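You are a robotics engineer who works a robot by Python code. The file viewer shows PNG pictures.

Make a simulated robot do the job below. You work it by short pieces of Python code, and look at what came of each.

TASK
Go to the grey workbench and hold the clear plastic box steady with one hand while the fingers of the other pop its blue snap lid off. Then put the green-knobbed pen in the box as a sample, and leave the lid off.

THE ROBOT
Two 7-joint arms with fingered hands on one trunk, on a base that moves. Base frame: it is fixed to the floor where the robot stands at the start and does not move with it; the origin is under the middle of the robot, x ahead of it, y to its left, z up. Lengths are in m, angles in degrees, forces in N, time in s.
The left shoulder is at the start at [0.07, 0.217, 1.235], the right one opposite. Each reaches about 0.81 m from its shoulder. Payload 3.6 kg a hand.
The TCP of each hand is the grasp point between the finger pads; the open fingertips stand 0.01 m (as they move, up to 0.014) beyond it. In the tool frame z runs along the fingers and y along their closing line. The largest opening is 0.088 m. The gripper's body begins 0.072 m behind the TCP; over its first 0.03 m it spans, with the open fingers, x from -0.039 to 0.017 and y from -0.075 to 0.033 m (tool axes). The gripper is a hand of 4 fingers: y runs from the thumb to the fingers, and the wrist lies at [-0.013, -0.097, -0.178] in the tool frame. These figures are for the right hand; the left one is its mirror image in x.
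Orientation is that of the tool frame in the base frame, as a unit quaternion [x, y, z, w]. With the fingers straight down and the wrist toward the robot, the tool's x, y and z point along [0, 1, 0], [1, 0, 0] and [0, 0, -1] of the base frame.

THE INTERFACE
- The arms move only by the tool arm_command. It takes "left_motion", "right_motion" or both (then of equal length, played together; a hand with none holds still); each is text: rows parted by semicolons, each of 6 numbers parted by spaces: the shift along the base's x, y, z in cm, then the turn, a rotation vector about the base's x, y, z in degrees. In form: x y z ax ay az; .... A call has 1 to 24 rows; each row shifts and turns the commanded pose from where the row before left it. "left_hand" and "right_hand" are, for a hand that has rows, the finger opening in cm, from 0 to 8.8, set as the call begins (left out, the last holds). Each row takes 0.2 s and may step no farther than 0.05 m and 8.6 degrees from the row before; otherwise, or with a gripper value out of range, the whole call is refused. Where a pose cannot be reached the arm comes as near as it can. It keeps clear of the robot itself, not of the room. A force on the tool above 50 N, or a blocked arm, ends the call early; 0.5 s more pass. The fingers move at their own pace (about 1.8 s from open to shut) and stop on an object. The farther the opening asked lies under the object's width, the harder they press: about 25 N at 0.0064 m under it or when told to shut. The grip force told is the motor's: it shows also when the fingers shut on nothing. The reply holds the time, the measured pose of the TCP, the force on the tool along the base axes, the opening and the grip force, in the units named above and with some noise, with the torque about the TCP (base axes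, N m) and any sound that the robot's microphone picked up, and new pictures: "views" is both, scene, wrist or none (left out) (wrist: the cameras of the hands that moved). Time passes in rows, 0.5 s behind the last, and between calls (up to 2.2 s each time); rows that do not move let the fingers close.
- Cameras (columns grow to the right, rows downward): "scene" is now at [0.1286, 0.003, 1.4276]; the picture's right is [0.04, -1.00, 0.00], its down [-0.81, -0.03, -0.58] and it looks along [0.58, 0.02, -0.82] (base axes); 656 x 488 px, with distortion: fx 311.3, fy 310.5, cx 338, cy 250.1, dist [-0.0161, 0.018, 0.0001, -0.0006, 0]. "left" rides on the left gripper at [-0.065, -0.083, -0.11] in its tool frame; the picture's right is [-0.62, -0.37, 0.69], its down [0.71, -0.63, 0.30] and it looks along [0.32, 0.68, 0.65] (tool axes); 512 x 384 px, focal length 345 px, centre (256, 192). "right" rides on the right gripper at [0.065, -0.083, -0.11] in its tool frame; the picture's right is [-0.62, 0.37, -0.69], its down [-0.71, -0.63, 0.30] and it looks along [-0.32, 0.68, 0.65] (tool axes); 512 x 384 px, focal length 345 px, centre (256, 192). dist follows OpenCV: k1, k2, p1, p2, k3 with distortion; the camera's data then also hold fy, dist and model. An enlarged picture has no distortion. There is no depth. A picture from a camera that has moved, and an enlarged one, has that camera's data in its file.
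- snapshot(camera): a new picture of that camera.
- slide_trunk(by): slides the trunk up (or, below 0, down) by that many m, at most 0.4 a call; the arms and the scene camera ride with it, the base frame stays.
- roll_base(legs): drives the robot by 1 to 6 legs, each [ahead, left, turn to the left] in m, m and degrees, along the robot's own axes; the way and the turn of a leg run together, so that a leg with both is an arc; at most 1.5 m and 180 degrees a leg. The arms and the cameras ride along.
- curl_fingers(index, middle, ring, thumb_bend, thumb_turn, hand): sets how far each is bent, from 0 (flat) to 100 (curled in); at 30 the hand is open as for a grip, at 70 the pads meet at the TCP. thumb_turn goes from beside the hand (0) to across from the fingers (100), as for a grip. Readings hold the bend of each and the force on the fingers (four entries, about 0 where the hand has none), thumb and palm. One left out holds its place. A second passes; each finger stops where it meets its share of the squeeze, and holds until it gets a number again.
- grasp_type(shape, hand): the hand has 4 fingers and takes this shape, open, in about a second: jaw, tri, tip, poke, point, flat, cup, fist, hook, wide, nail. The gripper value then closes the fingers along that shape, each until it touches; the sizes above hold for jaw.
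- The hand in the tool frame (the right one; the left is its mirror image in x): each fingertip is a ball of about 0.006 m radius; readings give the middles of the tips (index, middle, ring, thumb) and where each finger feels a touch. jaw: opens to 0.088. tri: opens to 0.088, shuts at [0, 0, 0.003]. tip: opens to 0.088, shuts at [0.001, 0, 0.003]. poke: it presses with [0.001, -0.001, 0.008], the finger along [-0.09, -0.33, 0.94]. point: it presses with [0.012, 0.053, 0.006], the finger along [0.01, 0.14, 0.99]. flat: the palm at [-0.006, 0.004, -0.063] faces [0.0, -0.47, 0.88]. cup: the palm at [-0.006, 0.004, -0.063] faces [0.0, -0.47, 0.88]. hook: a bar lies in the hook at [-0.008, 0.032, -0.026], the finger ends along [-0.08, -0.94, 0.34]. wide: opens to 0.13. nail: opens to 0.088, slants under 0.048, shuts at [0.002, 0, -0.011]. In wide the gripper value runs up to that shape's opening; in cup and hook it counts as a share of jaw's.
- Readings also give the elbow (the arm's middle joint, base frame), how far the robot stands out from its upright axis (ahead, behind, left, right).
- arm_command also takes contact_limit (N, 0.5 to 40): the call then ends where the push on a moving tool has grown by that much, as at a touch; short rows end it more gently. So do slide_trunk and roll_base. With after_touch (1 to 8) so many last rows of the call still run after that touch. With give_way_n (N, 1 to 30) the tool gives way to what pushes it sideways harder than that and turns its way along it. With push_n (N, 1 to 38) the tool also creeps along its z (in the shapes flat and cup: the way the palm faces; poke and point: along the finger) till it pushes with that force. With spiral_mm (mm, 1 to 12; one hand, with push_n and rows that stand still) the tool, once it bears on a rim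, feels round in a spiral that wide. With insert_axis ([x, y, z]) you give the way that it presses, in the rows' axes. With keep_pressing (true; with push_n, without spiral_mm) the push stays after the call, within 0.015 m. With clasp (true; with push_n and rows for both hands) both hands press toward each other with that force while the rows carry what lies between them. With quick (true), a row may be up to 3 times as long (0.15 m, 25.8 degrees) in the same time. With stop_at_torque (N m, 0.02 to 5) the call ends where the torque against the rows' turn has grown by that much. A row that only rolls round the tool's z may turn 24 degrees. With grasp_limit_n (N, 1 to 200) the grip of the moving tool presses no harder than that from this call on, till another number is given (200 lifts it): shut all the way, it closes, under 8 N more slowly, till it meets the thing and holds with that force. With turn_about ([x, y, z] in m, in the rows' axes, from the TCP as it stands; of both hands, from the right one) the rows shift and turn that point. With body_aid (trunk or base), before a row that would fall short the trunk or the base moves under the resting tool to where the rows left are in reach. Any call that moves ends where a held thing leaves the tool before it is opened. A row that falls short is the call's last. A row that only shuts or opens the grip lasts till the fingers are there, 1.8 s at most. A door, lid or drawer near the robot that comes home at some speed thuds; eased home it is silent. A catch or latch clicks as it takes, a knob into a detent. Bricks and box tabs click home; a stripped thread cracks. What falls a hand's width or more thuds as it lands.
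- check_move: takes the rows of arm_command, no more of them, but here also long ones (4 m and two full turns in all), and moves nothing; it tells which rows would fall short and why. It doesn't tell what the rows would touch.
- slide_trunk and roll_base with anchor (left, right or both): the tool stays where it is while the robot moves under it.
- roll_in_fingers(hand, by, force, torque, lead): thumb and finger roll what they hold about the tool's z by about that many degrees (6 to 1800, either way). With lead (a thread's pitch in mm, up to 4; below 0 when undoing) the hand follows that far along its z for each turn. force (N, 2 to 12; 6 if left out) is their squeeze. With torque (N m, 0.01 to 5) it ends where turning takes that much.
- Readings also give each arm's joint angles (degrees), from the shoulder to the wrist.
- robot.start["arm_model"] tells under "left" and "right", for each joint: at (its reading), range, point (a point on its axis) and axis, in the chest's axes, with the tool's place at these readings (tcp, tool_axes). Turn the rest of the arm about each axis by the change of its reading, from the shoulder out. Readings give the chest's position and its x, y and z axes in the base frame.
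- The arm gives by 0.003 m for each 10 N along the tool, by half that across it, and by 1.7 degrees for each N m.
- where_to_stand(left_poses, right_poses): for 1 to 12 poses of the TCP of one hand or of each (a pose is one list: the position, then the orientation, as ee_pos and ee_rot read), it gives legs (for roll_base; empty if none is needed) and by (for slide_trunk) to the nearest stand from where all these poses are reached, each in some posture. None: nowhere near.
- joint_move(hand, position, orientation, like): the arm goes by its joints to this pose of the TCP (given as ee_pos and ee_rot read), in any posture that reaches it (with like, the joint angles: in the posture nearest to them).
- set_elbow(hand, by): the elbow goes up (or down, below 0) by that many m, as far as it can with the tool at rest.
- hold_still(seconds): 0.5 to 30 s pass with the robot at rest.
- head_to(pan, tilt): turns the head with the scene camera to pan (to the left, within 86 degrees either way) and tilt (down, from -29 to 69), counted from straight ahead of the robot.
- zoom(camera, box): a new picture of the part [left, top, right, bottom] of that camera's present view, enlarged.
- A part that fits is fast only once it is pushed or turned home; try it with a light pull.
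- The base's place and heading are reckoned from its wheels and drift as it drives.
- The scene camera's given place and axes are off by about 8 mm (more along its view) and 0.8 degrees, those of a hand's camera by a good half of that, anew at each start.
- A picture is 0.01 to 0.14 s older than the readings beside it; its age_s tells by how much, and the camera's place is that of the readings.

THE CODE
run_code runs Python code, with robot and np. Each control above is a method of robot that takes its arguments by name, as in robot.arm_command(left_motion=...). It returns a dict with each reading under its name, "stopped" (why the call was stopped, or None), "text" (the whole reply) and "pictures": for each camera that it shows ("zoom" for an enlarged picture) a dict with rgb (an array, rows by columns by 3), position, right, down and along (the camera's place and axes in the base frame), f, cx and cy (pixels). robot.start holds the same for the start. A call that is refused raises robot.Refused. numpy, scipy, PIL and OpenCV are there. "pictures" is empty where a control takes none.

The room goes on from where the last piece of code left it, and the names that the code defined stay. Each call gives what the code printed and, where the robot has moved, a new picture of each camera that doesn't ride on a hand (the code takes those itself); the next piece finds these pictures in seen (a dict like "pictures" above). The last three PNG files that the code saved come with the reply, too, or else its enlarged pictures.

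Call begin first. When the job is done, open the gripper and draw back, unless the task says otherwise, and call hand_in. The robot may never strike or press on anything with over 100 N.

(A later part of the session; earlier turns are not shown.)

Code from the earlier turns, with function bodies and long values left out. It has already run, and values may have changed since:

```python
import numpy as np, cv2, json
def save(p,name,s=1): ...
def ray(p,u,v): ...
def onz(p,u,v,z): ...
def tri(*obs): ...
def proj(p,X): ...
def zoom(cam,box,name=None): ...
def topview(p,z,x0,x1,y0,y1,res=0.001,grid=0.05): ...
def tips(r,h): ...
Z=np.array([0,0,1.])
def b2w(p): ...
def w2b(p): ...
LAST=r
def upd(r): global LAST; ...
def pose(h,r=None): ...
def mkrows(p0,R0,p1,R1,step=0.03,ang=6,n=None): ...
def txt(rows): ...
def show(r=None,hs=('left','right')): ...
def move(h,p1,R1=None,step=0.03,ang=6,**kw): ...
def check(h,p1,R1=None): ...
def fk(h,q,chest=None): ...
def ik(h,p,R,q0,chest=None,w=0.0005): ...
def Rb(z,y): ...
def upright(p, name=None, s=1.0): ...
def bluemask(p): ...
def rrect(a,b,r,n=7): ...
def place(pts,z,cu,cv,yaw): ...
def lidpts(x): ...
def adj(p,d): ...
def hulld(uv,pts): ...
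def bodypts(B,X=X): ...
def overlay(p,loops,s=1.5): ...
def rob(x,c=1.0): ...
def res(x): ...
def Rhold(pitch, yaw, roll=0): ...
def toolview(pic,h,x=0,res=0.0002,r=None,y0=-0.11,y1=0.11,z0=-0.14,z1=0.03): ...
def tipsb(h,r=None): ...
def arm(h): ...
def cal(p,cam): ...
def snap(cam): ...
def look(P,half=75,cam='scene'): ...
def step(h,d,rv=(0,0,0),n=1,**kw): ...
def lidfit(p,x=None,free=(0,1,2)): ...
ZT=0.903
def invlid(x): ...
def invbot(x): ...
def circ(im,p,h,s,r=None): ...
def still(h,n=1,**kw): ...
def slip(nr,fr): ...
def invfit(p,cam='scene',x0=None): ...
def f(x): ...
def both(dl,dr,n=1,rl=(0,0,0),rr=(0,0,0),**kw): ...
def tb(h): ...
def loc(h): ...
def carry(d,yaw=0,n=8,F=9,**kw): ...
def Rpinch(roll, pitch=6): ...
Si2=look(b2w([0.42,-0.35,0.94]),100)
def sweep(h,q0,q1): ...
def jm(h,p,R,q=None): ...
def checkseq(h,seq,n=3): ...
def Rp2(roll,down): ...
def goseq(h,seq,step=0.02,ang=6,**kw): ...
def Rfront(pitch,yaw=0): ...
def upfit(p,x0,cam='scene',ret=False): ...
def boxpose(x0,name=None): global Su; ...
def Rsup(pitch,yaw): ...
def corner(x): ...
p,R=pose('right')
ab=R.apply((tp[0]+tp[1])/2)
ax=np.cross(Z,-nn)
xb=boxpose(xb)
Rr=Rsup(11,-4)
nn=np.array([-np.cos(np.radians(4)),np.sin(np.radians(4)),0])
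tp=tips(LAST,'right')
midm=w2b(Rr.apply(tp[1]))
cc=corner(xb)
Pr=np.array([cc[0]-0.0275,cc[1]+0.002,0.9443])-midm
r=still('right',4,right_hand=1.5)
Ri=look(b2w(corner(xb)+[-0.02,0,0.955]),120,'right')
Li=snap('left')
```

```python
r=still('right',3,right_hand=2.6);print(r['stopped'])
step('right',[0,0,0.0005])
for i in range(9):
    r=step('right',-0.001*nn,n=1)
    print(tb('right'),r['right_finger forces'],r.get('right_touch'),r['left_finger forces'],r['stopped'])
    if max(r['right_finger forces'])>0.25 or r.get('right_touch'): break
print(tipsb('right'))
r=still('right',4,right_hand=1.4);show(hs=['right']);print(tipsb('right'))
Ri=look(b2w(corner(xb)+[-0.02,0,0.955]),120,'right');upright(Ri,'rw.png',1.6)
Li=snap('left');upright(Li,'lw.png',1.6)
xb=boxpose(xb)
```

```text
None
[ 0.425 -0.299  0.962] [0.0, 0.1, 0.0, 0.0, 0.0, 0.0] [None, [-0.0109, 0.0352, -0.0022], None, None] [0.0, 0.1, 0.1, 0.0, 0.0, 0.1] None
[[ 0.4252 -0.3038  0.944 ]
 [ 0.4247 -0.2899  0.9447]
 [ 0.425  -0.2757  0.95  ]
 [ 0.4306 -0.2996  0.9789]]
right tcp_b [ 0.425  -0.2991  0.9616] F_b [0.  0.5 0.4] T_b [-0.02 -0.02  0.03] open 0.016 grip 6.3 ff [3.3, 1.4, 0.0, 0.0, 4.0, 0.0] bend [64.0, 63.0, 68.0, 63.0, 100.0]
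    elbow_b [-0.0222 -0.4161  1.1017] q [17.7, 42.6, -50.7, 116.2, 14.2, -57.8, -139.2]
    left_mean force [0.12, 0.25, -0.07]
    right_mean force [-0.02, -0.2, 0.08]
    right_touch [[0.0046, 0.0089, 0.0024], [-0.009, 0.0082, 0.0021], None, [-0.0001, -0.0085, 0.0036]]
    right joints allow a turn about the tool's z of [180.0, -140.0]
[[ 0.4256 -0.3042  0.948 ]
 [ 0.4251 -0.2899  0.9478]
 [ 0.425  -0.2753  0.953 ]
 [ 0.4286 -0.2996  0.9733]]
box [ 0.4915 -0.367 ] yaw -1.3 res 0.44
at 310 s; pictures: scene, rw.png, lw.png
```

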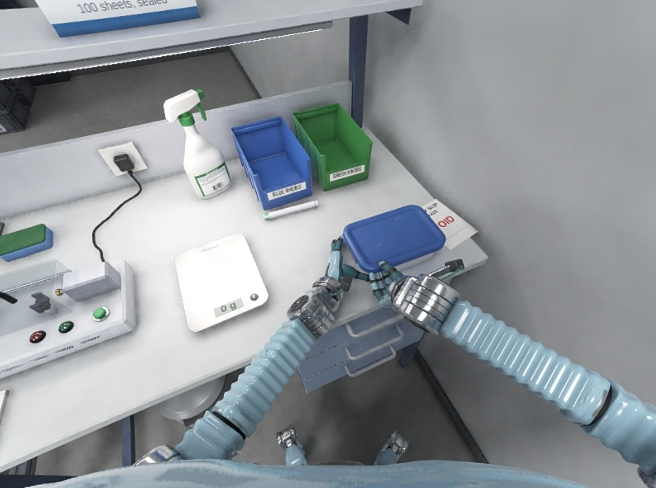

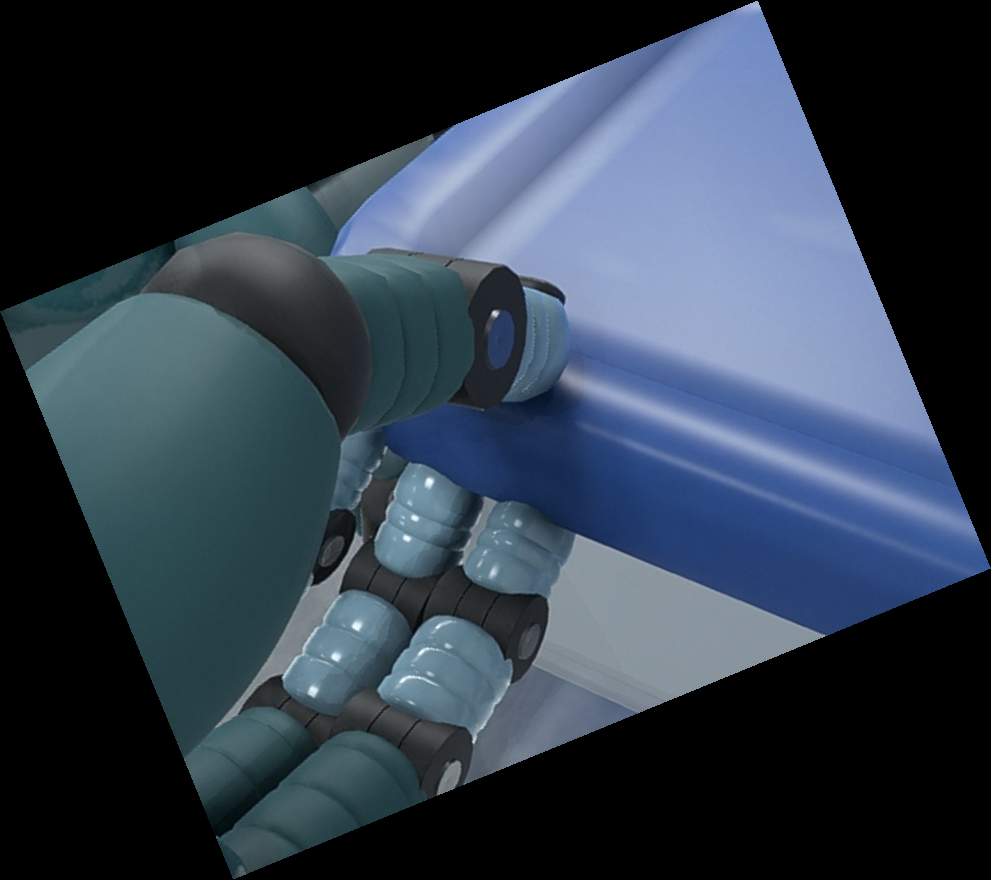

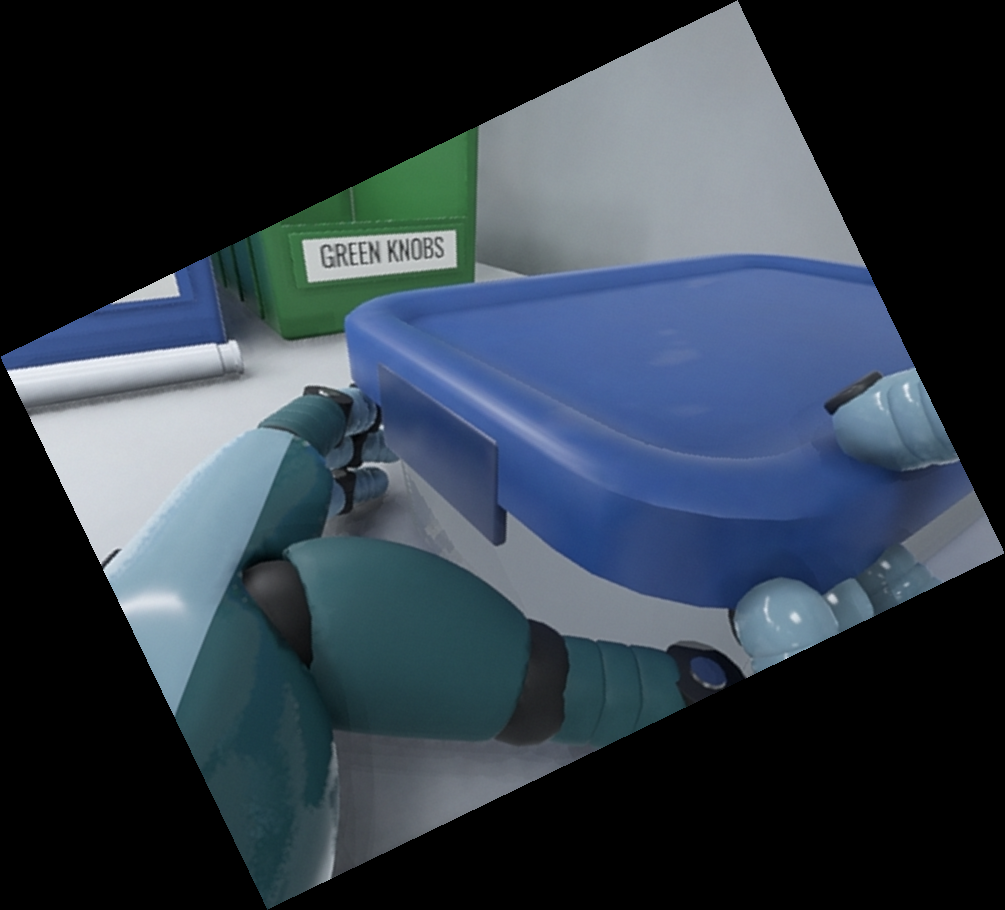

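```python
step('left',[0,0,-0.0008],rv=(0,-1.0,0),n=2);print(tipsb('left'))
for i in range(7):
    r=step('right',[-0.0003,0.0015,0],n=1)
    print(tb('right'),r['right_finger forces'],r['left_finger forces'],r.get('left_touch'),r['stopped'])
    if max(r['left_finger forces'])>0.7: break
xb=boxpose(xb,'si.png');show()
Li=snap('left');upright(Li,'lw.png',1.6)
```

```text
[[ 0.5598 -0.2833  0.9344]
 [ 0.5603 -0.2792  0.9211]
 [ 0.5616 -0.2731  0.9088]
 [ 0.4184 -0.2842  0.9225]]
[ 0.4236 -0.2963  0.9626] [1.9, 0.6, 0.0, 0.0, 1.7, 0.0] [0.1, 0.1, 0.0, 0.0, 0.0, 0.0] None None
[ 0.4232 -0.2956  0.9638] [1.7, 0.7, 0.1, 0.0, 1.7, 0.1] [0.1, 0.0, 0.0, 0.0, 0.0, 0.0] None None
[ 0.4215 -0.2929  0.9637] [3.9, 1.3, 0.0, 0.0, 4.6, 0.1] [0.0, 0.0, 0.0, 0.0, 0.0, 0.0] None None
[ 0.4242 -0.292   0.9634] [2.1, 0.5, 0.1, 0.0, 1.8, 0.0] [0.0, 0.0, 0.0, 0.1, 0.0, 0.1] None None
[ 0.4235 -0.2906  0.9627] [1.3, 0.4, 0.0, 0.0, 0.9, 0.0] [0.0, 0.0, 0.0, 0.1, 0.1, 0.0] None None
[ 0.4237 -0.2906  0.9647] [1.2, 0.4, 0.1, 0.1, 0.8, 0.1] [0.0, 0.0, 0.0, 0.1, 0.1, 0.1] None None
[ 0.4233 -0.2882  0.9639] [1.2, 0.4, 0.0, 0.0, 0.7, 0.0] [0.0, 0.0, 0.0, 0.0, 0.3, 0.0] [None, None, None, [-0.0025, -0.0493, -0.0169]] None
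box [ 0.4895 -0.3609] yaw -3.1 res 0.7
left tcp_b [ 0.4901 -0.2945  0.9224] F_b [0.3 0.3 0.3] T_b [ 0.03  0.01 -0.03] open 0.1295 grip 0.0 ff [0.0, 0.0, 0.0, 0.0, 0.3, 0.0] bend [13.0, 15.0, 12.0, 0.0, 100.0]
    elbow_b [0.1931 0.1277 1.0324] q [5.8, -1.9, -27.9, 75.2, -42.9, -3.3, 121.9]
right tcp_b [ 0.4233 -0.2882  0.9639] F_b [ 0.4 -0.3 -0.6] T_b [-0.02 -0.01 -0.01] open 0.0129 grip 0.5 ff [1.2, 0.4, 0.0, 0.0, 0.7, 0.0] bend [63.0, 63.0, 69.0, 64.0, 100.0]
    elbow_b [-0.0192 -0.4141  1.102 ] q [17.4, 41.8, -51.3, 117.0, 12.7, -59.0, -138.4]
    left_touch [None, None, None, [-0.0025, -0.0493, -0.0169]]
    right_touch [[0.0054, 0.0082, 0.0029], [-0.0075, 0.0087, 0.0031], None, [0.0004, -0.0085, 0.004]]
    right joints allow a turn about the tool's z of [170.0, -140.0]
at 316 s; pictures: scene, si.png, lw.png
```

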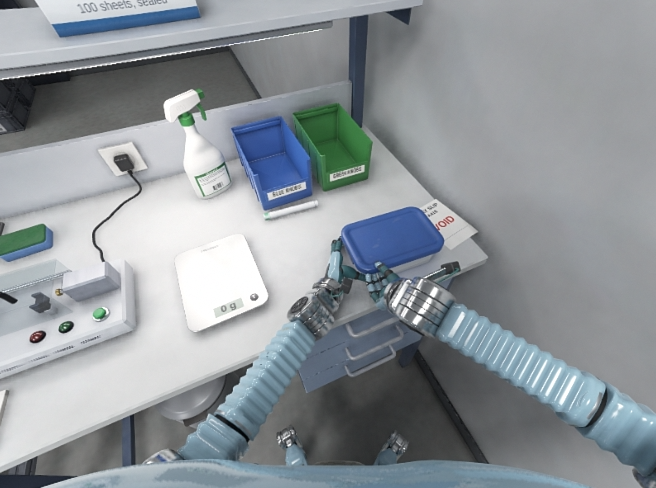

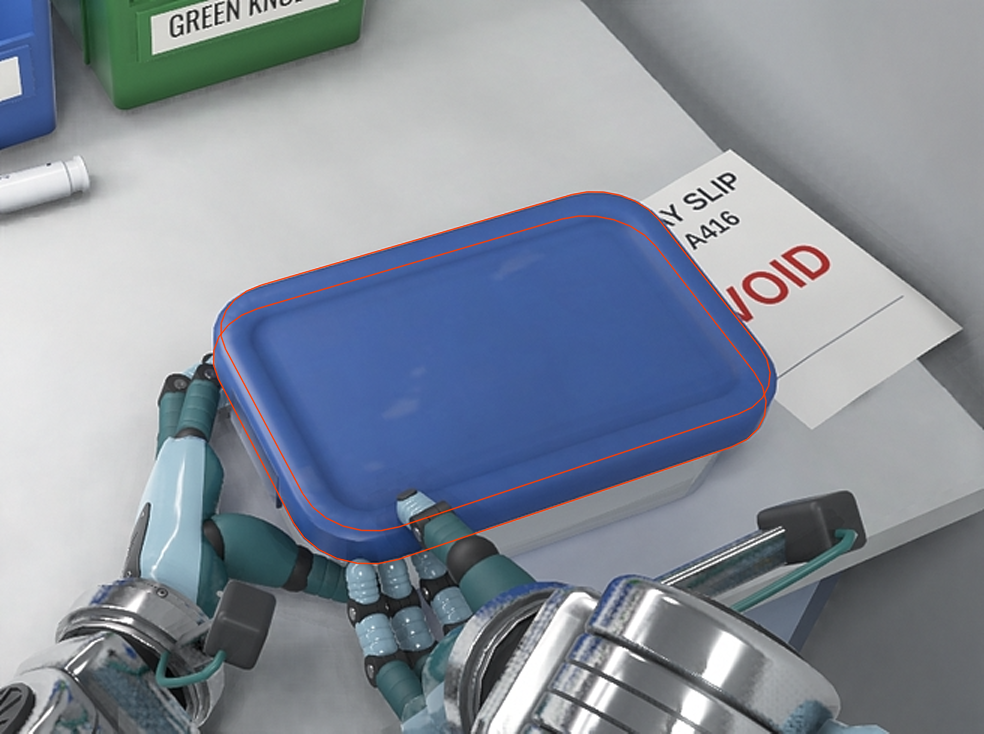

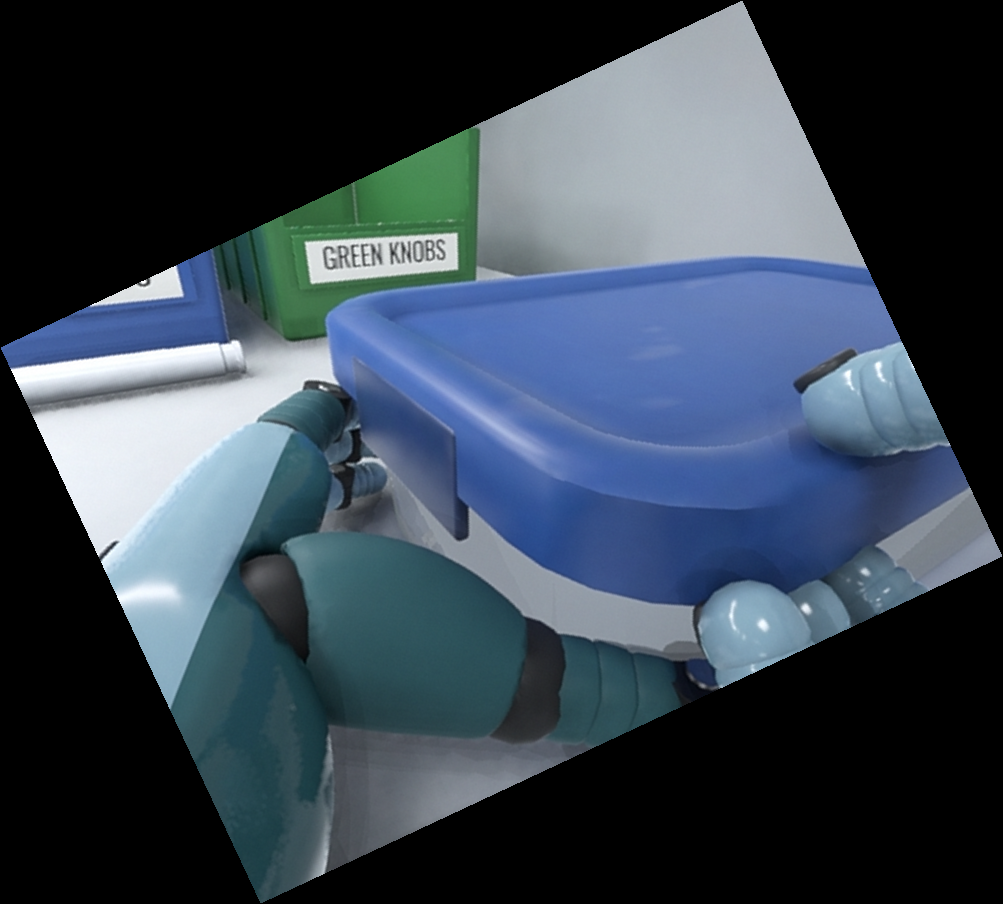

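```python
r=step('right',[0.001,0,-0.0018],n=2,right_hand=1.05);show(hs=['right'])
p,R=pose('left');ab=R.apply([0,-0.05,-0.017])
r=step('left',[0,0,-0.0005],rv=(0,0,-3),n=3,turn_about=[float(x) for x in ab]);show(hs=['left']);print(tipsb('left'))
r=still('left',2,left_hand=12.0);show();print(tips(r,'left'))
xb=boxpose(xb)
r=still('left',2,left_hand=11.6);show();print(tips(r,'left'))
xb=boxpose(xb)
r=still('left',2);show();print(tips(r,'left'))
xb=boxpose(xb,'si.png')
Li=snap('left');upright(Li,'lw.png',1.6)
```

```text
right tcp_b [ 0.4234 -0.2881  0.9623] F_b [-0.6 -0.2  0.6] T_b [-0.01 -0.03 -0.02] open 0.012 grip 7.3 ff [5.6, 2.9, 0.0, 0.1, 8.1, 0.0] bend [64.0, 64.0, 70.0, 64.0, 100.0]
    elbow_b [-0.0168 -0.416   1.1016] q [17.6, 41.5, -51.4, 116.5, 12.7, -58.8, -138.5]
    right_touch [[0.0052, 0.009, 0.0032], [-0.0092, 0.0092, 0.0034], None, [-0.0001, -0.0081, 0.0028]]
    right joints allow a turn about the tool's z of [170.0, -140.0]
left tcp_b [ 0.4879 -0.2971  0.9215] F_b [ 0.5  1.  -0.2] T_b [-0.01  0.    0.  ] open 0.1295 grip 0.1 ff [0.2, 0.0, 0.0, 0.0, 0.1, 0.0] bend [12.0, 15.0, 12.0, 0.0, 100.0]
    elbow_b [0.2088 0.1348 1.0346] q [8.6, 1.6, -31.7, 74.0, -39.8, -2.5, 123.6]
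    right_touch [[0.0049, 0.0095, 0.0037], [-0.009, 0.0091, 0.0029], None, [0.0012, -0.0085, 0.0035]]
    left joints allow a turn about the tool's z of [0.0, -160.0]
[[ 0.558  -0.2876  0.9335]
 [ 0.559  -0.2853  0.9196]
 [ 0.5605 -0.2793  0.9073]
 [ 0.417  -0.2828  0.9215]]
left tcp_b [ 0.4882 -0.2969  0.9219] F_b [-0.5  1.1  0.7] T_b [-0.03 -0.03  0.02] open 0.1222 grip 5.2 ff [1.1, 0.0, 0.7, 0.0, 1.0, 0.1] bend [18.0, 19.0, 20.0, 0.0, 100.0]
    elbow_b [0.2088 0.1348 1.0346] q [8.6, 1.6, -31.6, 74.0, -39.8, -2.5, 123.6]
right tcp_b [ 0.4234 -0.2883  0.9622] F_b [ 1.2 -1.1  0.2] T_b [-0.01  0.   -0.04] open 0.011 grip 4.2 ff [4.8, 1.8, 0.1, 0.0, 5.9, 0.0] bend [63.0, 63.0, 70.0, 64.0, 100.0]
    elbow_b [-0.0168 -0.416   1.1016] q [17.6, 41.5, -51.4, 116.5, 12.7, -58.8, -138.5]
    left_mean force [-0.23, 0.31, 0.41]
    left_touch [[-0.0062, 0.062, -0.0061], None, [0.027, 0.0629, -0.0068], [-0.0012, -0.0478, -0.0156]]
    right_mean force [0.34, -0.61, 0.05]
    right_touch [[0.005, 0.0091, 0.0023], [-0.0095, 0.0079, 0.0039], None, [0.0013, -0.0089, 0.003]]
    left joints allow a turn about the tool's z of [0.0, -160.0]
[[-0.0048  0.0659 -0.0087]
 [ 0.009   0.0662 -0.0071]
 [ 0.023   0.0637 -0.0078]
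 [ 0.0008 -0.0648 -0.0084]]
box [ 0.485  -0.3647] yaw -7.2 res 0.48
left tcp_b [ 0.4884 -0.298   0.9215] F_b [-0.1  0.7  2. ] T_b [ 0.03 -0.06  0.02] open 0.1207 grip 4.7 ff [0.6, 0.0, 0.7, 0.1, 0.9, 0.0] bend [19.0, 20.0, 20.0, 0.0, 100.0]
    elbow_b [0.2125 0.1359 1.0355] q [8.7, 1.6, -31.7, 74.0, -39.8, -2.6, 123.6]
right tcp_b [ 0.4235 -0.2884  0.9623] F_b [ 1.6 -0.6 -0.2] T_b [ 0.01 -0.02 -0.02] open 0.012 grip 8.3 ff [4.7, 1.8, 0.0, 0.0, 5.7, 0.1] bend [64.0, 63.0, 70.0, 64.0, 100.0]
    elbow_b [-0.0168 -0.416   1.1016] q [17.6, 41.5, -51.4, 116.5, 12.7, -58.8, -138.5]
    left_mean force [-0.44, 1.06, 0.83]
    left_touch [[-0.0069, 0.06, -0.0042], None, [0.0265, 0.0614, -0.0054], [-0.0007, -0.0519, -0.0122]]
    right_mean force [0.93, -0.46, -0.14]
    right_touch [[0.0052, 0.009, 0.0031], [-0.0074, 0.0085, 0.0044], None, [0.0004, -0.0091, 0.0029]]
    left joints allow a turn about the tool's z of [0.0, -160.0]
[[-0.0042  0.0653 -0.0075]
 [ 0.0091  0.0641 -0.0064]
 [ 0.0233  0.0612 -0.0072]
 [-0.0002 -0.0619 -0.0069]]
box [ 0.4827 -0.3668] yaw -9.1 res 0.49
left tcp_b [ 0.4885 -0.2978  0.9218] F_b [ 1.3 -0.1  0.6] T_b [ 0.02 -0.08  0.03] open 0.1138 grip 3.4 ff [1.5, 0.0, 1.4, 0.0, 1.5, 0.0] bend [20.0, 22.0, 22.0, 0.0, 100.0]
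    elbow_b [0.2125 0.1359 1.0355] q [8.6, 1.4, -31.5, 74.0, -39.9, -2.6, 123.4]
right tcp_b [ 0.4233 -0.2879  0.9624] F_b [-0.  -0.1  0.2] T_b [ 0.04  0.01 -0.04] open 0.0117 grip 6.7 ff [5.0, 2.0, 0.0, 0.1, 6.6, 0.1] bend [63.0, 63.0, 70.0, 64.0, 100.0]
    elbow_b [-0.0168 -0.416   1.1016] q [17.6, 41.5, -51.4, 116.5, 12.7, -58.8, -138.5]
    left_mean force [0.17, 0.55, 1.0]
    left_touch [[-0.0066, 0.0584, -0.0044], None, [0.0271, 0.0597, -0.0046], [-0.0007, -0.0521, -0.0114]]
    right_mean force [0.47, -0.02, 0.23]
    right_touch [[0.0043, 0.0094, 0.0032], [-0.0095, 0.0088, 0.0036], None, [0.0005, -0.0087, 0.0033]]
    left joints allow a turn about the tool's z of [0.0, -160.0]
[[-0.0049  0.0624 -0.0054]
 [ 0.0095  0.0623 -0.0036]
 [ 0.023   0.0603 -0.0048]
 [-0.0004 -0.0604 -0.0047]]
box [ 0.4806 -0.3673] yaw -10.5 res 0.39
at 320 s; pictures: scene, si.png, lw.png
```

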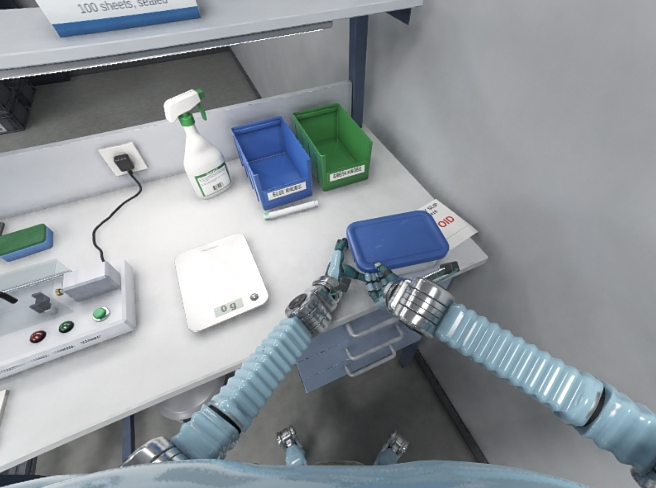

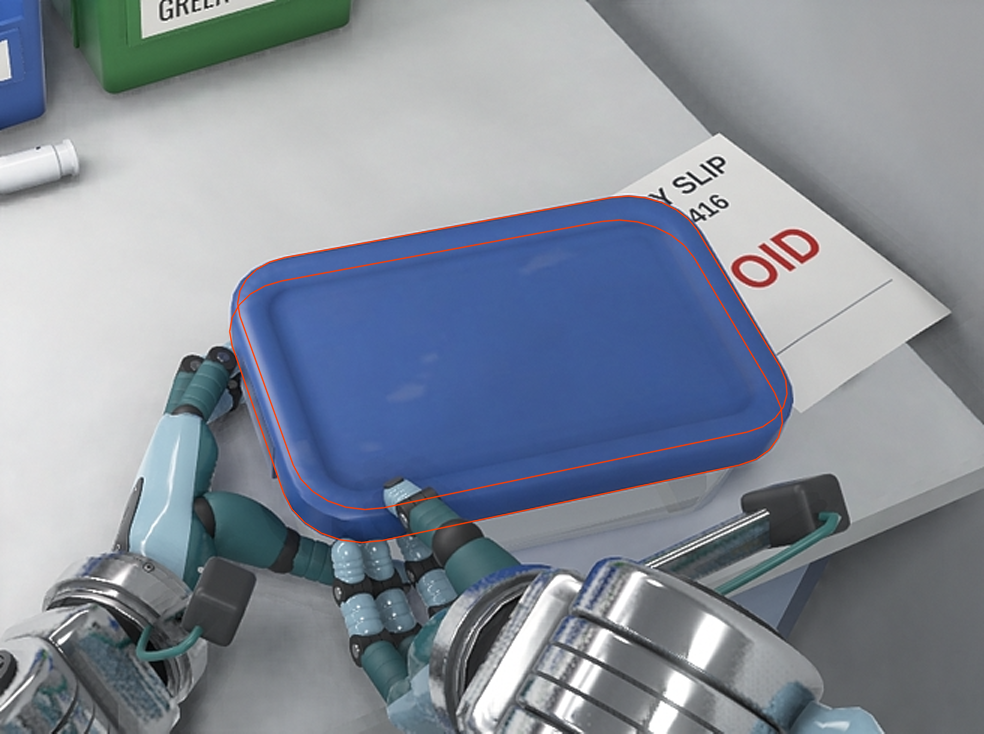

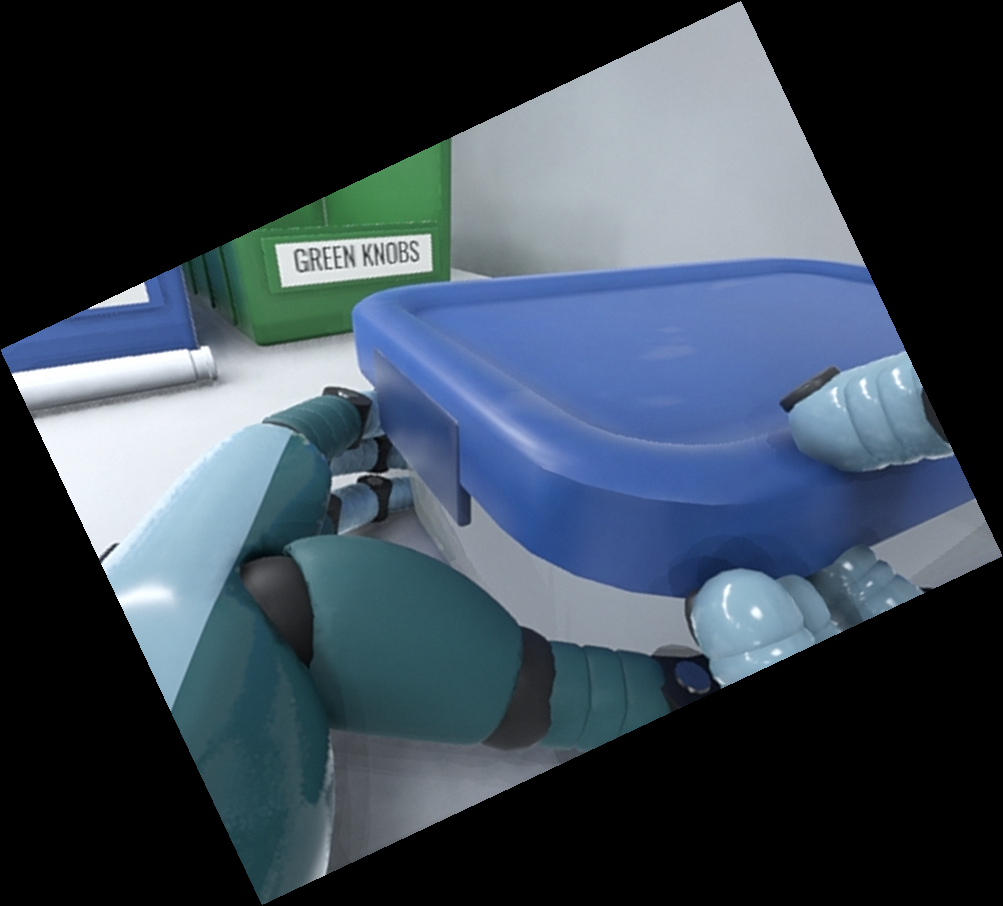

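```python
r=still('left',2,left_hand=13.0)
r=still('right',3,right_hand=3.0)
r=step('right',[-0.02,0,0],n=4);print(r['stopped'])
r=step('left',[0,0.03,0.003],n=4);print(r['stopped'])
r=step('left',[0,0.04,0.03],n=4)
xb=boxpose(xb)
def L2B(x,lu,lv,z=0):
    c,s_=np.cos(x[2]),np.sin(x[2]);return np.array([x[0]+lu*c-lv*s_,x[1]+lu*s_+lv*c,z])
def B2L(x,P):
    c,s_=np.cos(x[2]),np.sin(x[2]);P=np.atleast_2d(P);d=P[:,:2]-x[:2];return np.stack([d[:,0]*c+d[:,1]*s_,-d[:,0]*s_+d[:,1]*c,P[:,2]],1)
Rr=Rsup(12,-5);tp=tips(LAST,'right');mid=w2b(Rr.apply((tp[0]+tp[1])/2))
P=L2B(xb,-0.085,-0.06,0.96)-mid
r=goseq('right',[(tb('right')+[-0.02,0,0.01],Rr),(P,Rr)],step=0.012);print(B2L(xb,tipsb('right')))
for i in range(9):
    r=step('right',[0.008 if i==0 else 0.006,0,0],n=3)
    xb=boxpose(xb)
    if xb[2]>-0.02 or xb[0]>0.497: break
show(hs=['right'])
```

```text
None
None
box [ 0.4801 -0.3678] yaw -10.6 res 0.36
[[-0.0848 -0.0688  0.9601]
 [-0.0862 -0.0538  0.9601]
 [-0.0911 -0.0409  0.9612]
 [-0.0792 -0.0629  1.0025]]
box [ 0.4801 -0.3678] yaw -10.6 res 0.43
box [ 0.4834 -0.3681] yaw -9.0 res 0.41
box [ 0.487  -0.3679] yaw -7.5 res 0.46
box [ 0.4911 -0.3676] yaw -5.8 res 0.4
box [ 0.4959 -0.3672] yaw -4.1 res 0.47
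box [ 0.5007 -0.3672] yaw -2.5 res 0.52
right tcp_b [ 0.4218 -0.4135  0.9803] F_b [-0.7 -0.2 -0.1] T_b [0.01 0.04 0.02] open 0.0291 grip 0.0 ff [0.1, 0.5, 0.0, 0.0, 0.0, 0.0] bend [56.0, 56.0, 56.0, 56.0, 100.0]
    elbow_b [-0.0425 -0.462   1.1506] q [21.8, 56.3, -45.0, 111.1, 34.8, -48.1, -149.9]
    right_touch [None, [-0.0122, 0.0202, 0.0098], None, None]
    right joints allow a turn about the tool's z of [200.0, -140.0]
at 338 s; pictures: scene, 482_zoom.png, 485_zoom.png, 488_zoom.png
```

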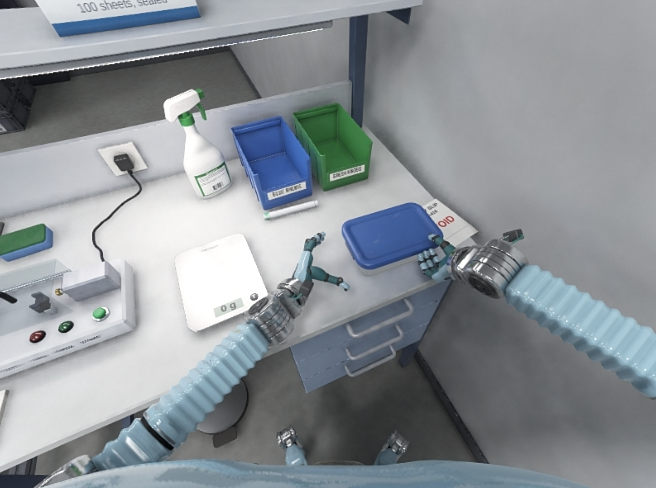

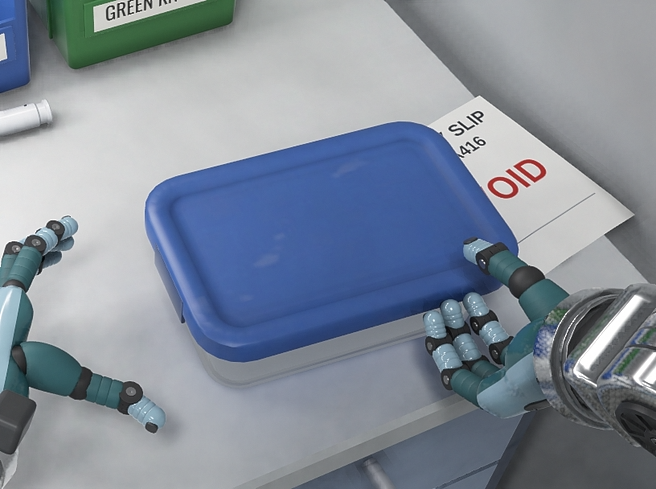

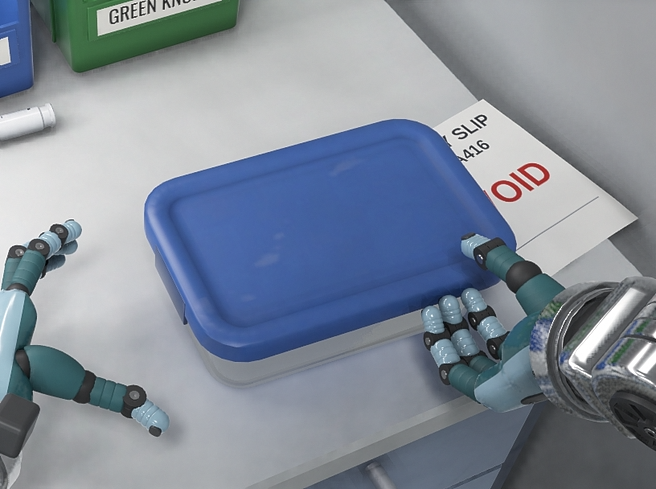

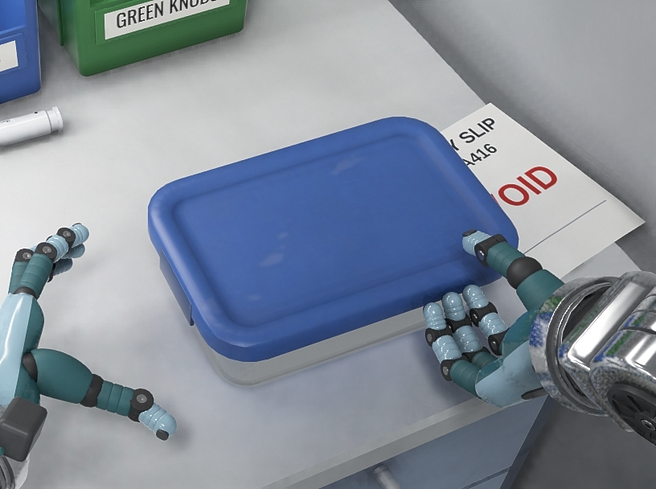

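```python
step('right',[-0.025,0,0],n=3)
print('slip left edge',w2b(onz(cal(Si2,'scene'),521/1.5,110/1.5,ZT)),w2b(onz(cal(Si2,'scene'),747/1.5,287/1.5,ZT)))
upd(robot.grasp_type(shape='jaw',hand='left'))
upd(robot.curl_fingers(index=31,middle=35,ring=40,thumb_bend=30,thumb_turn=100,hand='left'));print(tips(LAST,'left'),LAST['left_bend'])
xb=boxpose(xb);yb=np.degrees(xb[2])
Rc_=Rhold(19,-35+yb);tp=tips(LAST,'left');off=w2b(Rc_.apply(tp))
Pl=L2B(xb,0.066,0.046,0)-off[0]*[1,1,0]+[0,0,0.929];print(Pl,B2L(xb,Pl+off))
zh=w2b(Rc_.apply([0,0,1]))*[1,1,0];zh/=np.linalg.norm(zh)
seq=[(Pl-0.06*zh+[-0.02,0.02,0.05],Rc_),(Pl-0.035*zh+[0,0,0.004],Rc_),(Pl,Rc_)]
print(checkseq('left',seq))
r=goseq('left',seq[:2],step=0.012,ang=5,contact_limit=5);show(hs=['left']);print(B2L(xb,tipsb('left')),arm('left')[3:])
Li=snap('left');upright(Li,'lw.png',1.6)
```

```text
slip left edge [ 0.5821 -0.4771  0.903 ] [ 0.4361 -0.5056  0.903 ]
[[-0.0046  0.0487  0.0013]
 [ 0.0091  0.0441  0.0026]
 [ 0.0224  0.041   0.0004]
 [ 0.0008 -0.0495  0.0008]] [33.0, 35.0, 40.0, 34.0, 98.0]
box [ 0.5006 -0.367 ] yaw -2.5 res 0.42
[ 0.5316 -0.2921  0.929 ] [[ 0.066   0.046   0.9329]
 [ 0.0641  0.0513  0.9195]
 [ 0.0652  0.0583  0.9077]
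 [-0.0132  0.1042  0.928 ]]
every row is in reach
left fingertips at the last pose, as now bent (base frame): [[0.651, -0.057, 0.934], [0.648, -0.052, 0.92], [0.646, -0.044, 0.908], [0.556, -0.033, 0.929]]
left tcp_b [ 0.5536 -0.2632  0.9329] F_b [-0.3  0.  -0.5] T_b [-0.02  0.05 -0.05] open 0.0828 grip 0.0 ff [0.1, 0.1, 0.1, 0.1, 0.0, 0.1] bend [32.0, 35.0, 40.0, 35.0, 97.0]
    elbow_b [0.3765 0.1235 1.1428] q [52.9, 16.6, -80.4, 37.7, -10.9, 39.9, 141.4]
    left joints allow a turn about the tool's z of [10.0, -20.0]
[[0.0839 0.0755 0.9368]
 [0.0847 0.0809 0.9234]
 [0.0858 0.088  0.9116]
 [0.0077 0.1342 0.9319]] [[ 0.3751  0.1221  1.1432]
 [ 0.4522  0.0765  1.0842]
 [ 0.5804 -0.067   0.9788]
 [ 0.5814 -0.1201  0.9643]]
at 346 s; pictures: scene, lw.png
```

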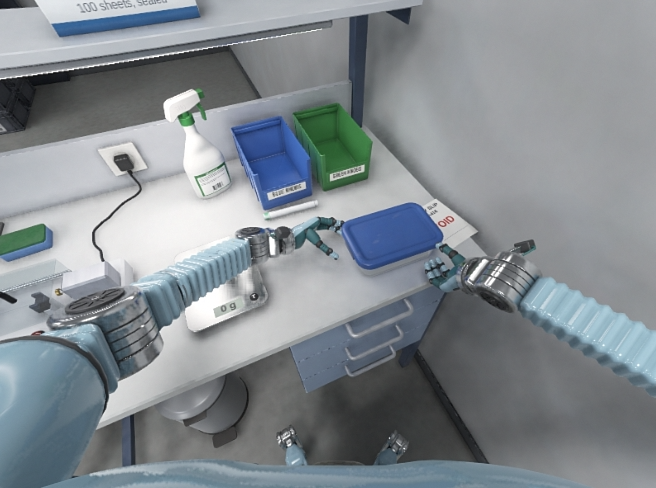

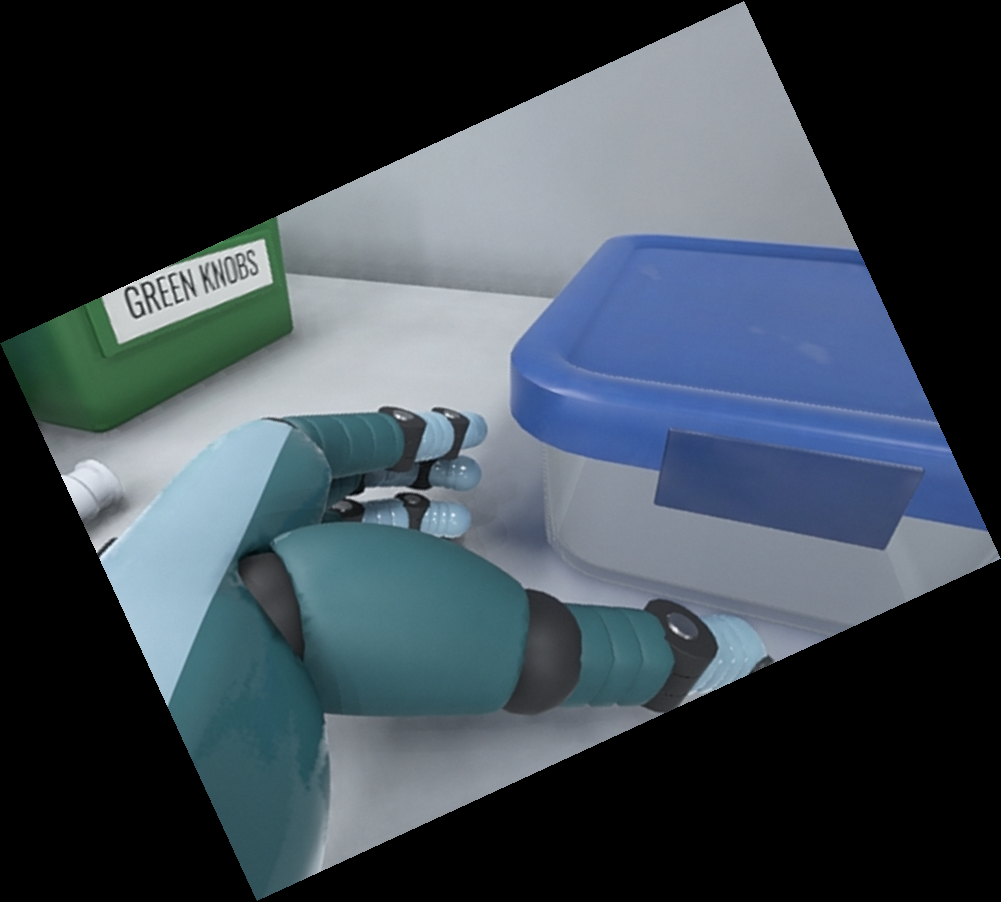

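```python
r=move('left',b2w(Pl+[0.001,0,0.0005]),Rc_,step=0.004);print(B2L(xb,tipsb('left')),r['left_finger forces'])
for i in range(8):
    if max(r['left_finger forces'])>0.25: break
    r=step('left',[0,-0.001,0]);print(tb('left'),r['left_finger forces'],r.get('left_touch'))
xb=boxpose(xb);yb=np.degrees(xb[2]);print(B2L(xb,tipsb('left')))
upd(robot.curl_fingers(index=49,middle=49,ring=50,thumb_bend=54,thumb_turn=100,hand='right'));tp=tips(LAST,'right');print(tp,LAST['right_bend'])
Rr=Rsup(5,yb);off=w2b(Rr.apply(tp))
Pr=L2B(xb,-0.068,0.05,0.9425)-off[1];print(Pr,B2L(xb,Pr+off))
seq=[(Pr+[-0.035,-0.02,0.004],Rr),(Pr+[-0.02,0,0],Rr),(Pr+[-0.004,0,0],Rr)]
print(checkseq('right',seq))
r=goseq('right',seq[:2],step=0.012,ang=4)
r=goseq('right',seq[2:],step=0.003);show();print(B2L(xb,tipsb('right')))
Li=snap('left');upright(Li,'lw.png',1.6)
Ri=snap('right');upright(Ri,'rw.png',1.7)
```

```text
[[ 0.0667  0.0456  0.9322]
 [ 0.0665  0.0521  0.9195]
 [ 0.0676  0.0591  0.9077]
 [-0.0111  0.1044  0.928 ]] [0.3, 0.0, 0.0, 0.1, 0.1, 0.1]
box [ 0.4998 -0.3674] yaw -2.4 res 0.43
[[ 0.0676  0.0458  0.9322]
 [ 0.0674  0.0523  0.9195]
 [ 0.0685  0.0594  0.9077]
 [-0.0101  0.1048  0.928 ]]
[[ 0.005   0.028   0.0042]
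 [-0.0094  0.0299  0.0024]
 [-0.0225  0.0282  0.0003]
 [ 0.0006 -0.0239  0.0018]] [49.0, 49.0, 50.0, 55.0, 100.0]
[ 0.4338 -0.324   0.9725] [[-0.066   0.0356  0.9442]
 [-0.068   0.05    0.9425]
 [-0.0699  0.0631  0.9444]
 [-0.0639  0.04    0.9961]]
every row is in reach
right fingertips at the last pose, as now bent (base frame): [[0.531, -0.12, 0.944], [0.524, -0.106, 0.944], [0.516, -0.095, 0.945], [0.531, -0.114, 0.996]]
left tcp_b [ 0.5338 -0.2917  0.929 ] F_b [-0.3 -0.3  0. ] T_b [0.   0.01 0.01] open 0.084 grip 0.0 ff [0.1, 0.1, 0.0, 0.1, 0.1, 0.1] bend [31.0, 35.0, 40.0, 35.0, 97.0]
    elbow_b [0.3692 0.1103 1.139 ] q [51.9, 13.8, -80.2, 39.2, -10.8, 35.4, 140.6]
right tcp_b [ 0.4288 -0.3267  0.972 ] F_b [0.6 0.4 0.2] T_b [-0.02  0.03 -0.04] open 0.0375 grip 0.1 ff [0.0, 0.0, 0.0, 0.0, 0.0, 0.0] bend [49.0, 49.0, 50.0, 55.0, 100.0]
    elbow_b [-0.041  -0.4279  1.1112] q [15.5, 47.0, -47.4, 115.5, 14.3, -47.6, -140.9]
    right joints allow a turn about the tool's z of [40.0, -140.0]
[[-0.0708  0.0327  0.9437]
 [-0.0727  0.0471  0.942 ]
 [-0.0747  0.0602  0.9439]
 [-0.0688  0.0372  0.9957]]
at 354 s; pictures: scene, lw.png, rw.png
```

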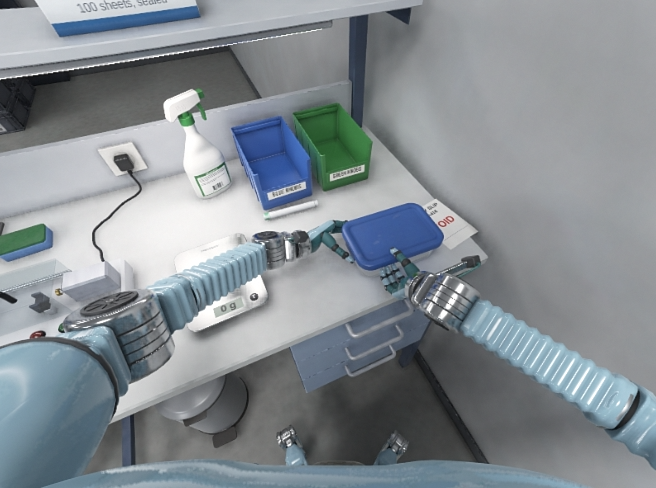

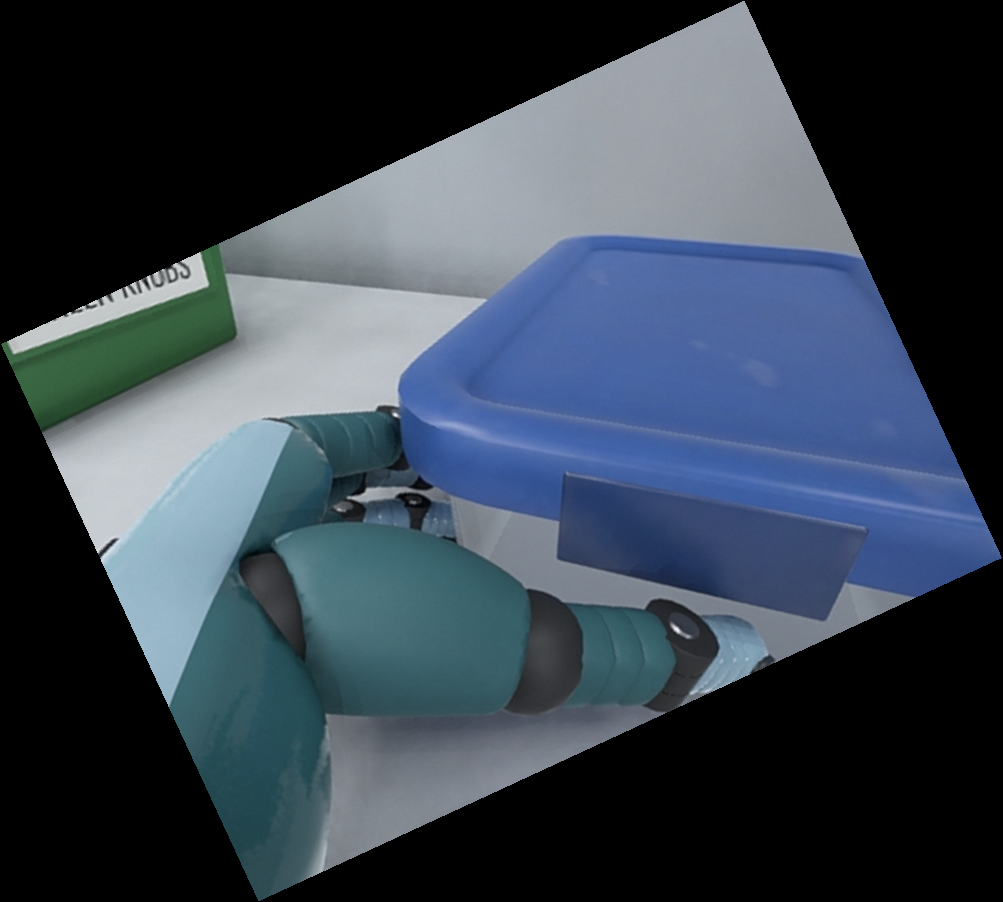

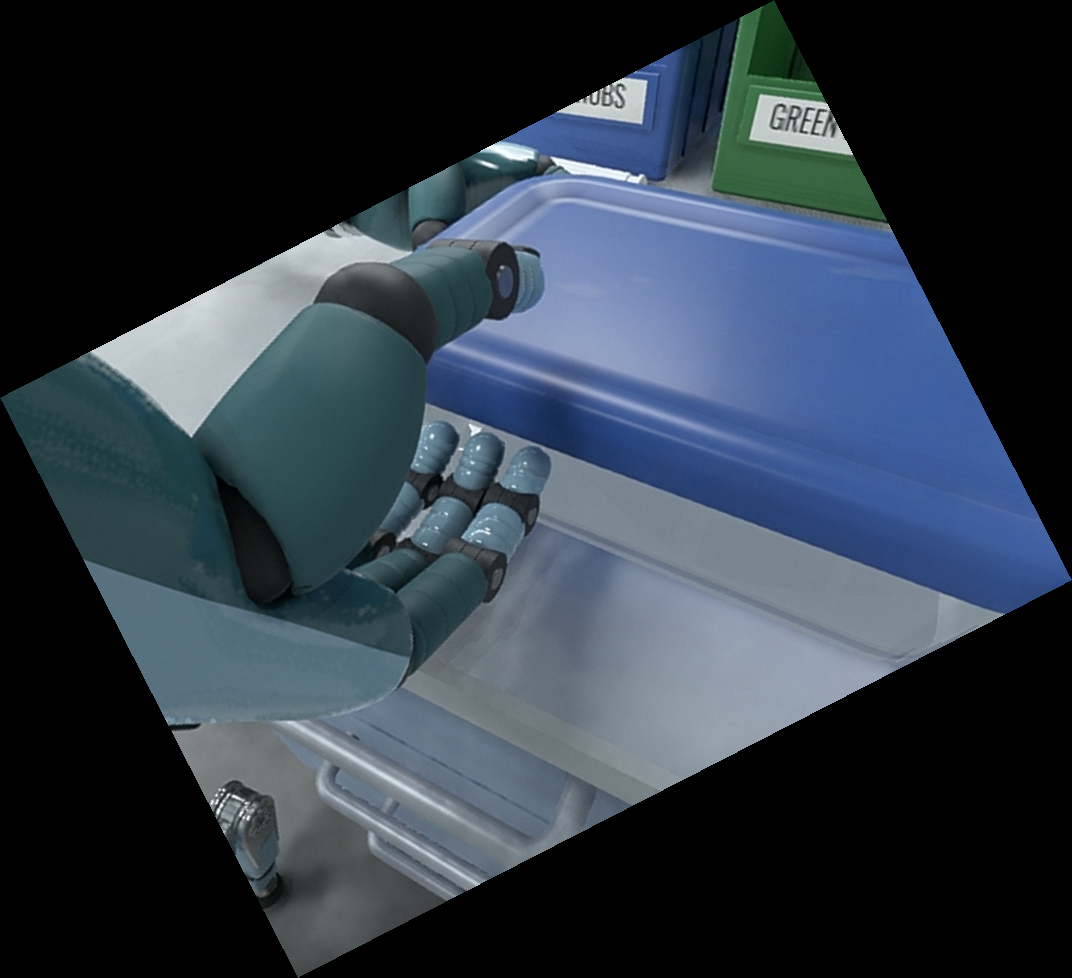

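```python
import inspect
r=still('left',2); show()
print('L tips',B2L(xb,tipsb('left')))
print('R tips',B2L(xb,tipsb('right')))
S=look(b2w([0.5,-0.35,0.95]),120); save(S,'a.png') if 'save' in globals() else None
L=snap('left'); upright(L,'b.png',1.5)
Rr_=snap('right'); upright(Rr_,'c.png',1.5)
print(r['text'])
```

```text
left tcp_b [ 0.534  -0.2916  0.929 ] F_b [-0.7  0.2 -0.1] T_b [0.04 0.01 0.  ] open 0.084 grip 0.1 ff [0.0, 0.1, 0.0, 0.0, 0.0, 0.1] bend [31.0, 35.0, 40.0, 35.0, 97.0]
    elbow_b [0.3692 0.1103 1.139 ] q [51.9, 13.8, -80.2, 39.2, -10.8, 35.4, 140.6]
right tcp_b [ 0.4285 -0.3265  0.9718] F_b [-0.3 -0.3  0.1] T_b [-0.02 -0.02  0.  ] open 0.0375 grip 0.2 ff [0.1, 0.0, 0.0, 0.0, 0.0, 0.0] bend [49.0, 49.0, 50.0, 55.0, 100.0]
    elbow_b [-0.0392 -0.429   1.1117] q [15.4, 47.1, -47.4, 115.6, 14.2, -47.6, -140.8]
    left_mean force [0.2, -0.04, 0.51]
    right_mean force [0.1, 0.04, 0.34]
    left joints allow a turn about the tool's z of [10.0, -20.0]
L tips [[ 0.0682  0.0454  0.9327]
 [ 0.0675  0.0524  0.9195]
 [ 0.0686  0.0594  0.9077]
 [-0.01    0.1049  0.928 ]]
R tips [[-0.0711  0.0329  0.9435]
 [-0.0731  0.0473  0.9418]
 [-0.0751  0.0604  0.9437]
 [-0.0691  0.0373  0.9955]]
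clock: 354.1
left_ee_pos: [0.6069, -0.0429, 0.929]
left_ee_rot: [0.635, 0.51, -0.453, 0.363]
left_wrist_force: [-0.7, -0.1, -0.1]
left_mean force: [0.2, -0.04, 0.51]
left_ft_torque: [0.03, 0.02, 0.0]
left_opening: 0.084
left_grip_force: 0.1
left_shape: fingers
left_bend: [31.0, 35.0, 40.0, 35.0, 97.0]
left_finger forces: [0.0, 0.1, 0.0, 0.0, 0.0, 0.1]
left_fingertips: [[-0.0051, 0.0486, 0.0033], [0.0091, 0.0441, 0.0026], [0.0224, 0.041, 0.0004], [0.0008, -0.0495, 0.0008]]
left_joint angles: [51.9, 13.8, -80.2, 39.2, -10.8, 35.4, 140.6]
left_elbow: [0.2898, 0.254, 1.139]
right_ee_pos: [0.5255, -0.1185, 0.9718]
right_ee_rot: [0.612, -0.409, 0.376, -0.562]
right_wrist_force: [-0.1, -0.4, 0.1]
right_mean force: [0.1, 0.04, 0.34]
right_ft_torque: [-0.01, -0.03, 0.0]
right_opening: 0.0375
right_grip_force: 0.2
right_shape: fingers
right_bend: [49.0, 49.0, 50.0, 55.0, 100.0]
right_finger forces: [0.1, 0.0, 0.0, 0.0, 0.0, 0.0]
right_fingertips: [[0.005, 0.028, 0.0042], [-0.0094, 0.0299, 0.0024], [-0.0225, 0.0282, 0.0003], [0.0006, -0.0239, 0.0018]]
right_joint angles: [15.4, 47.1, -47.4, 115.6, 14.2, -47.6, -140.8]
right_elbow: [0.1429, -0.4064, 1.1117]
left joints allow a turn about the tool's z of: [10.0, -20.0]
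trunk travel left (down, up): [-0.795, 0.145]
robot x, y, heading: [0.0009, 0.0035, 0.2]
stands out: [0.674, 0.323, 0.372, 0.482]
chest position: [-0.0011, -0.0015, 1.3044]
chest axes: [[1.0, 0.0, 0.0], [0.0, 1.0, 0.0001], [0.0, -0.0001, 1.0]]
head pan, tilt: [-0.1, 52.1]
at 354 s; pictures: scene, a.png, b.png, c.png
```

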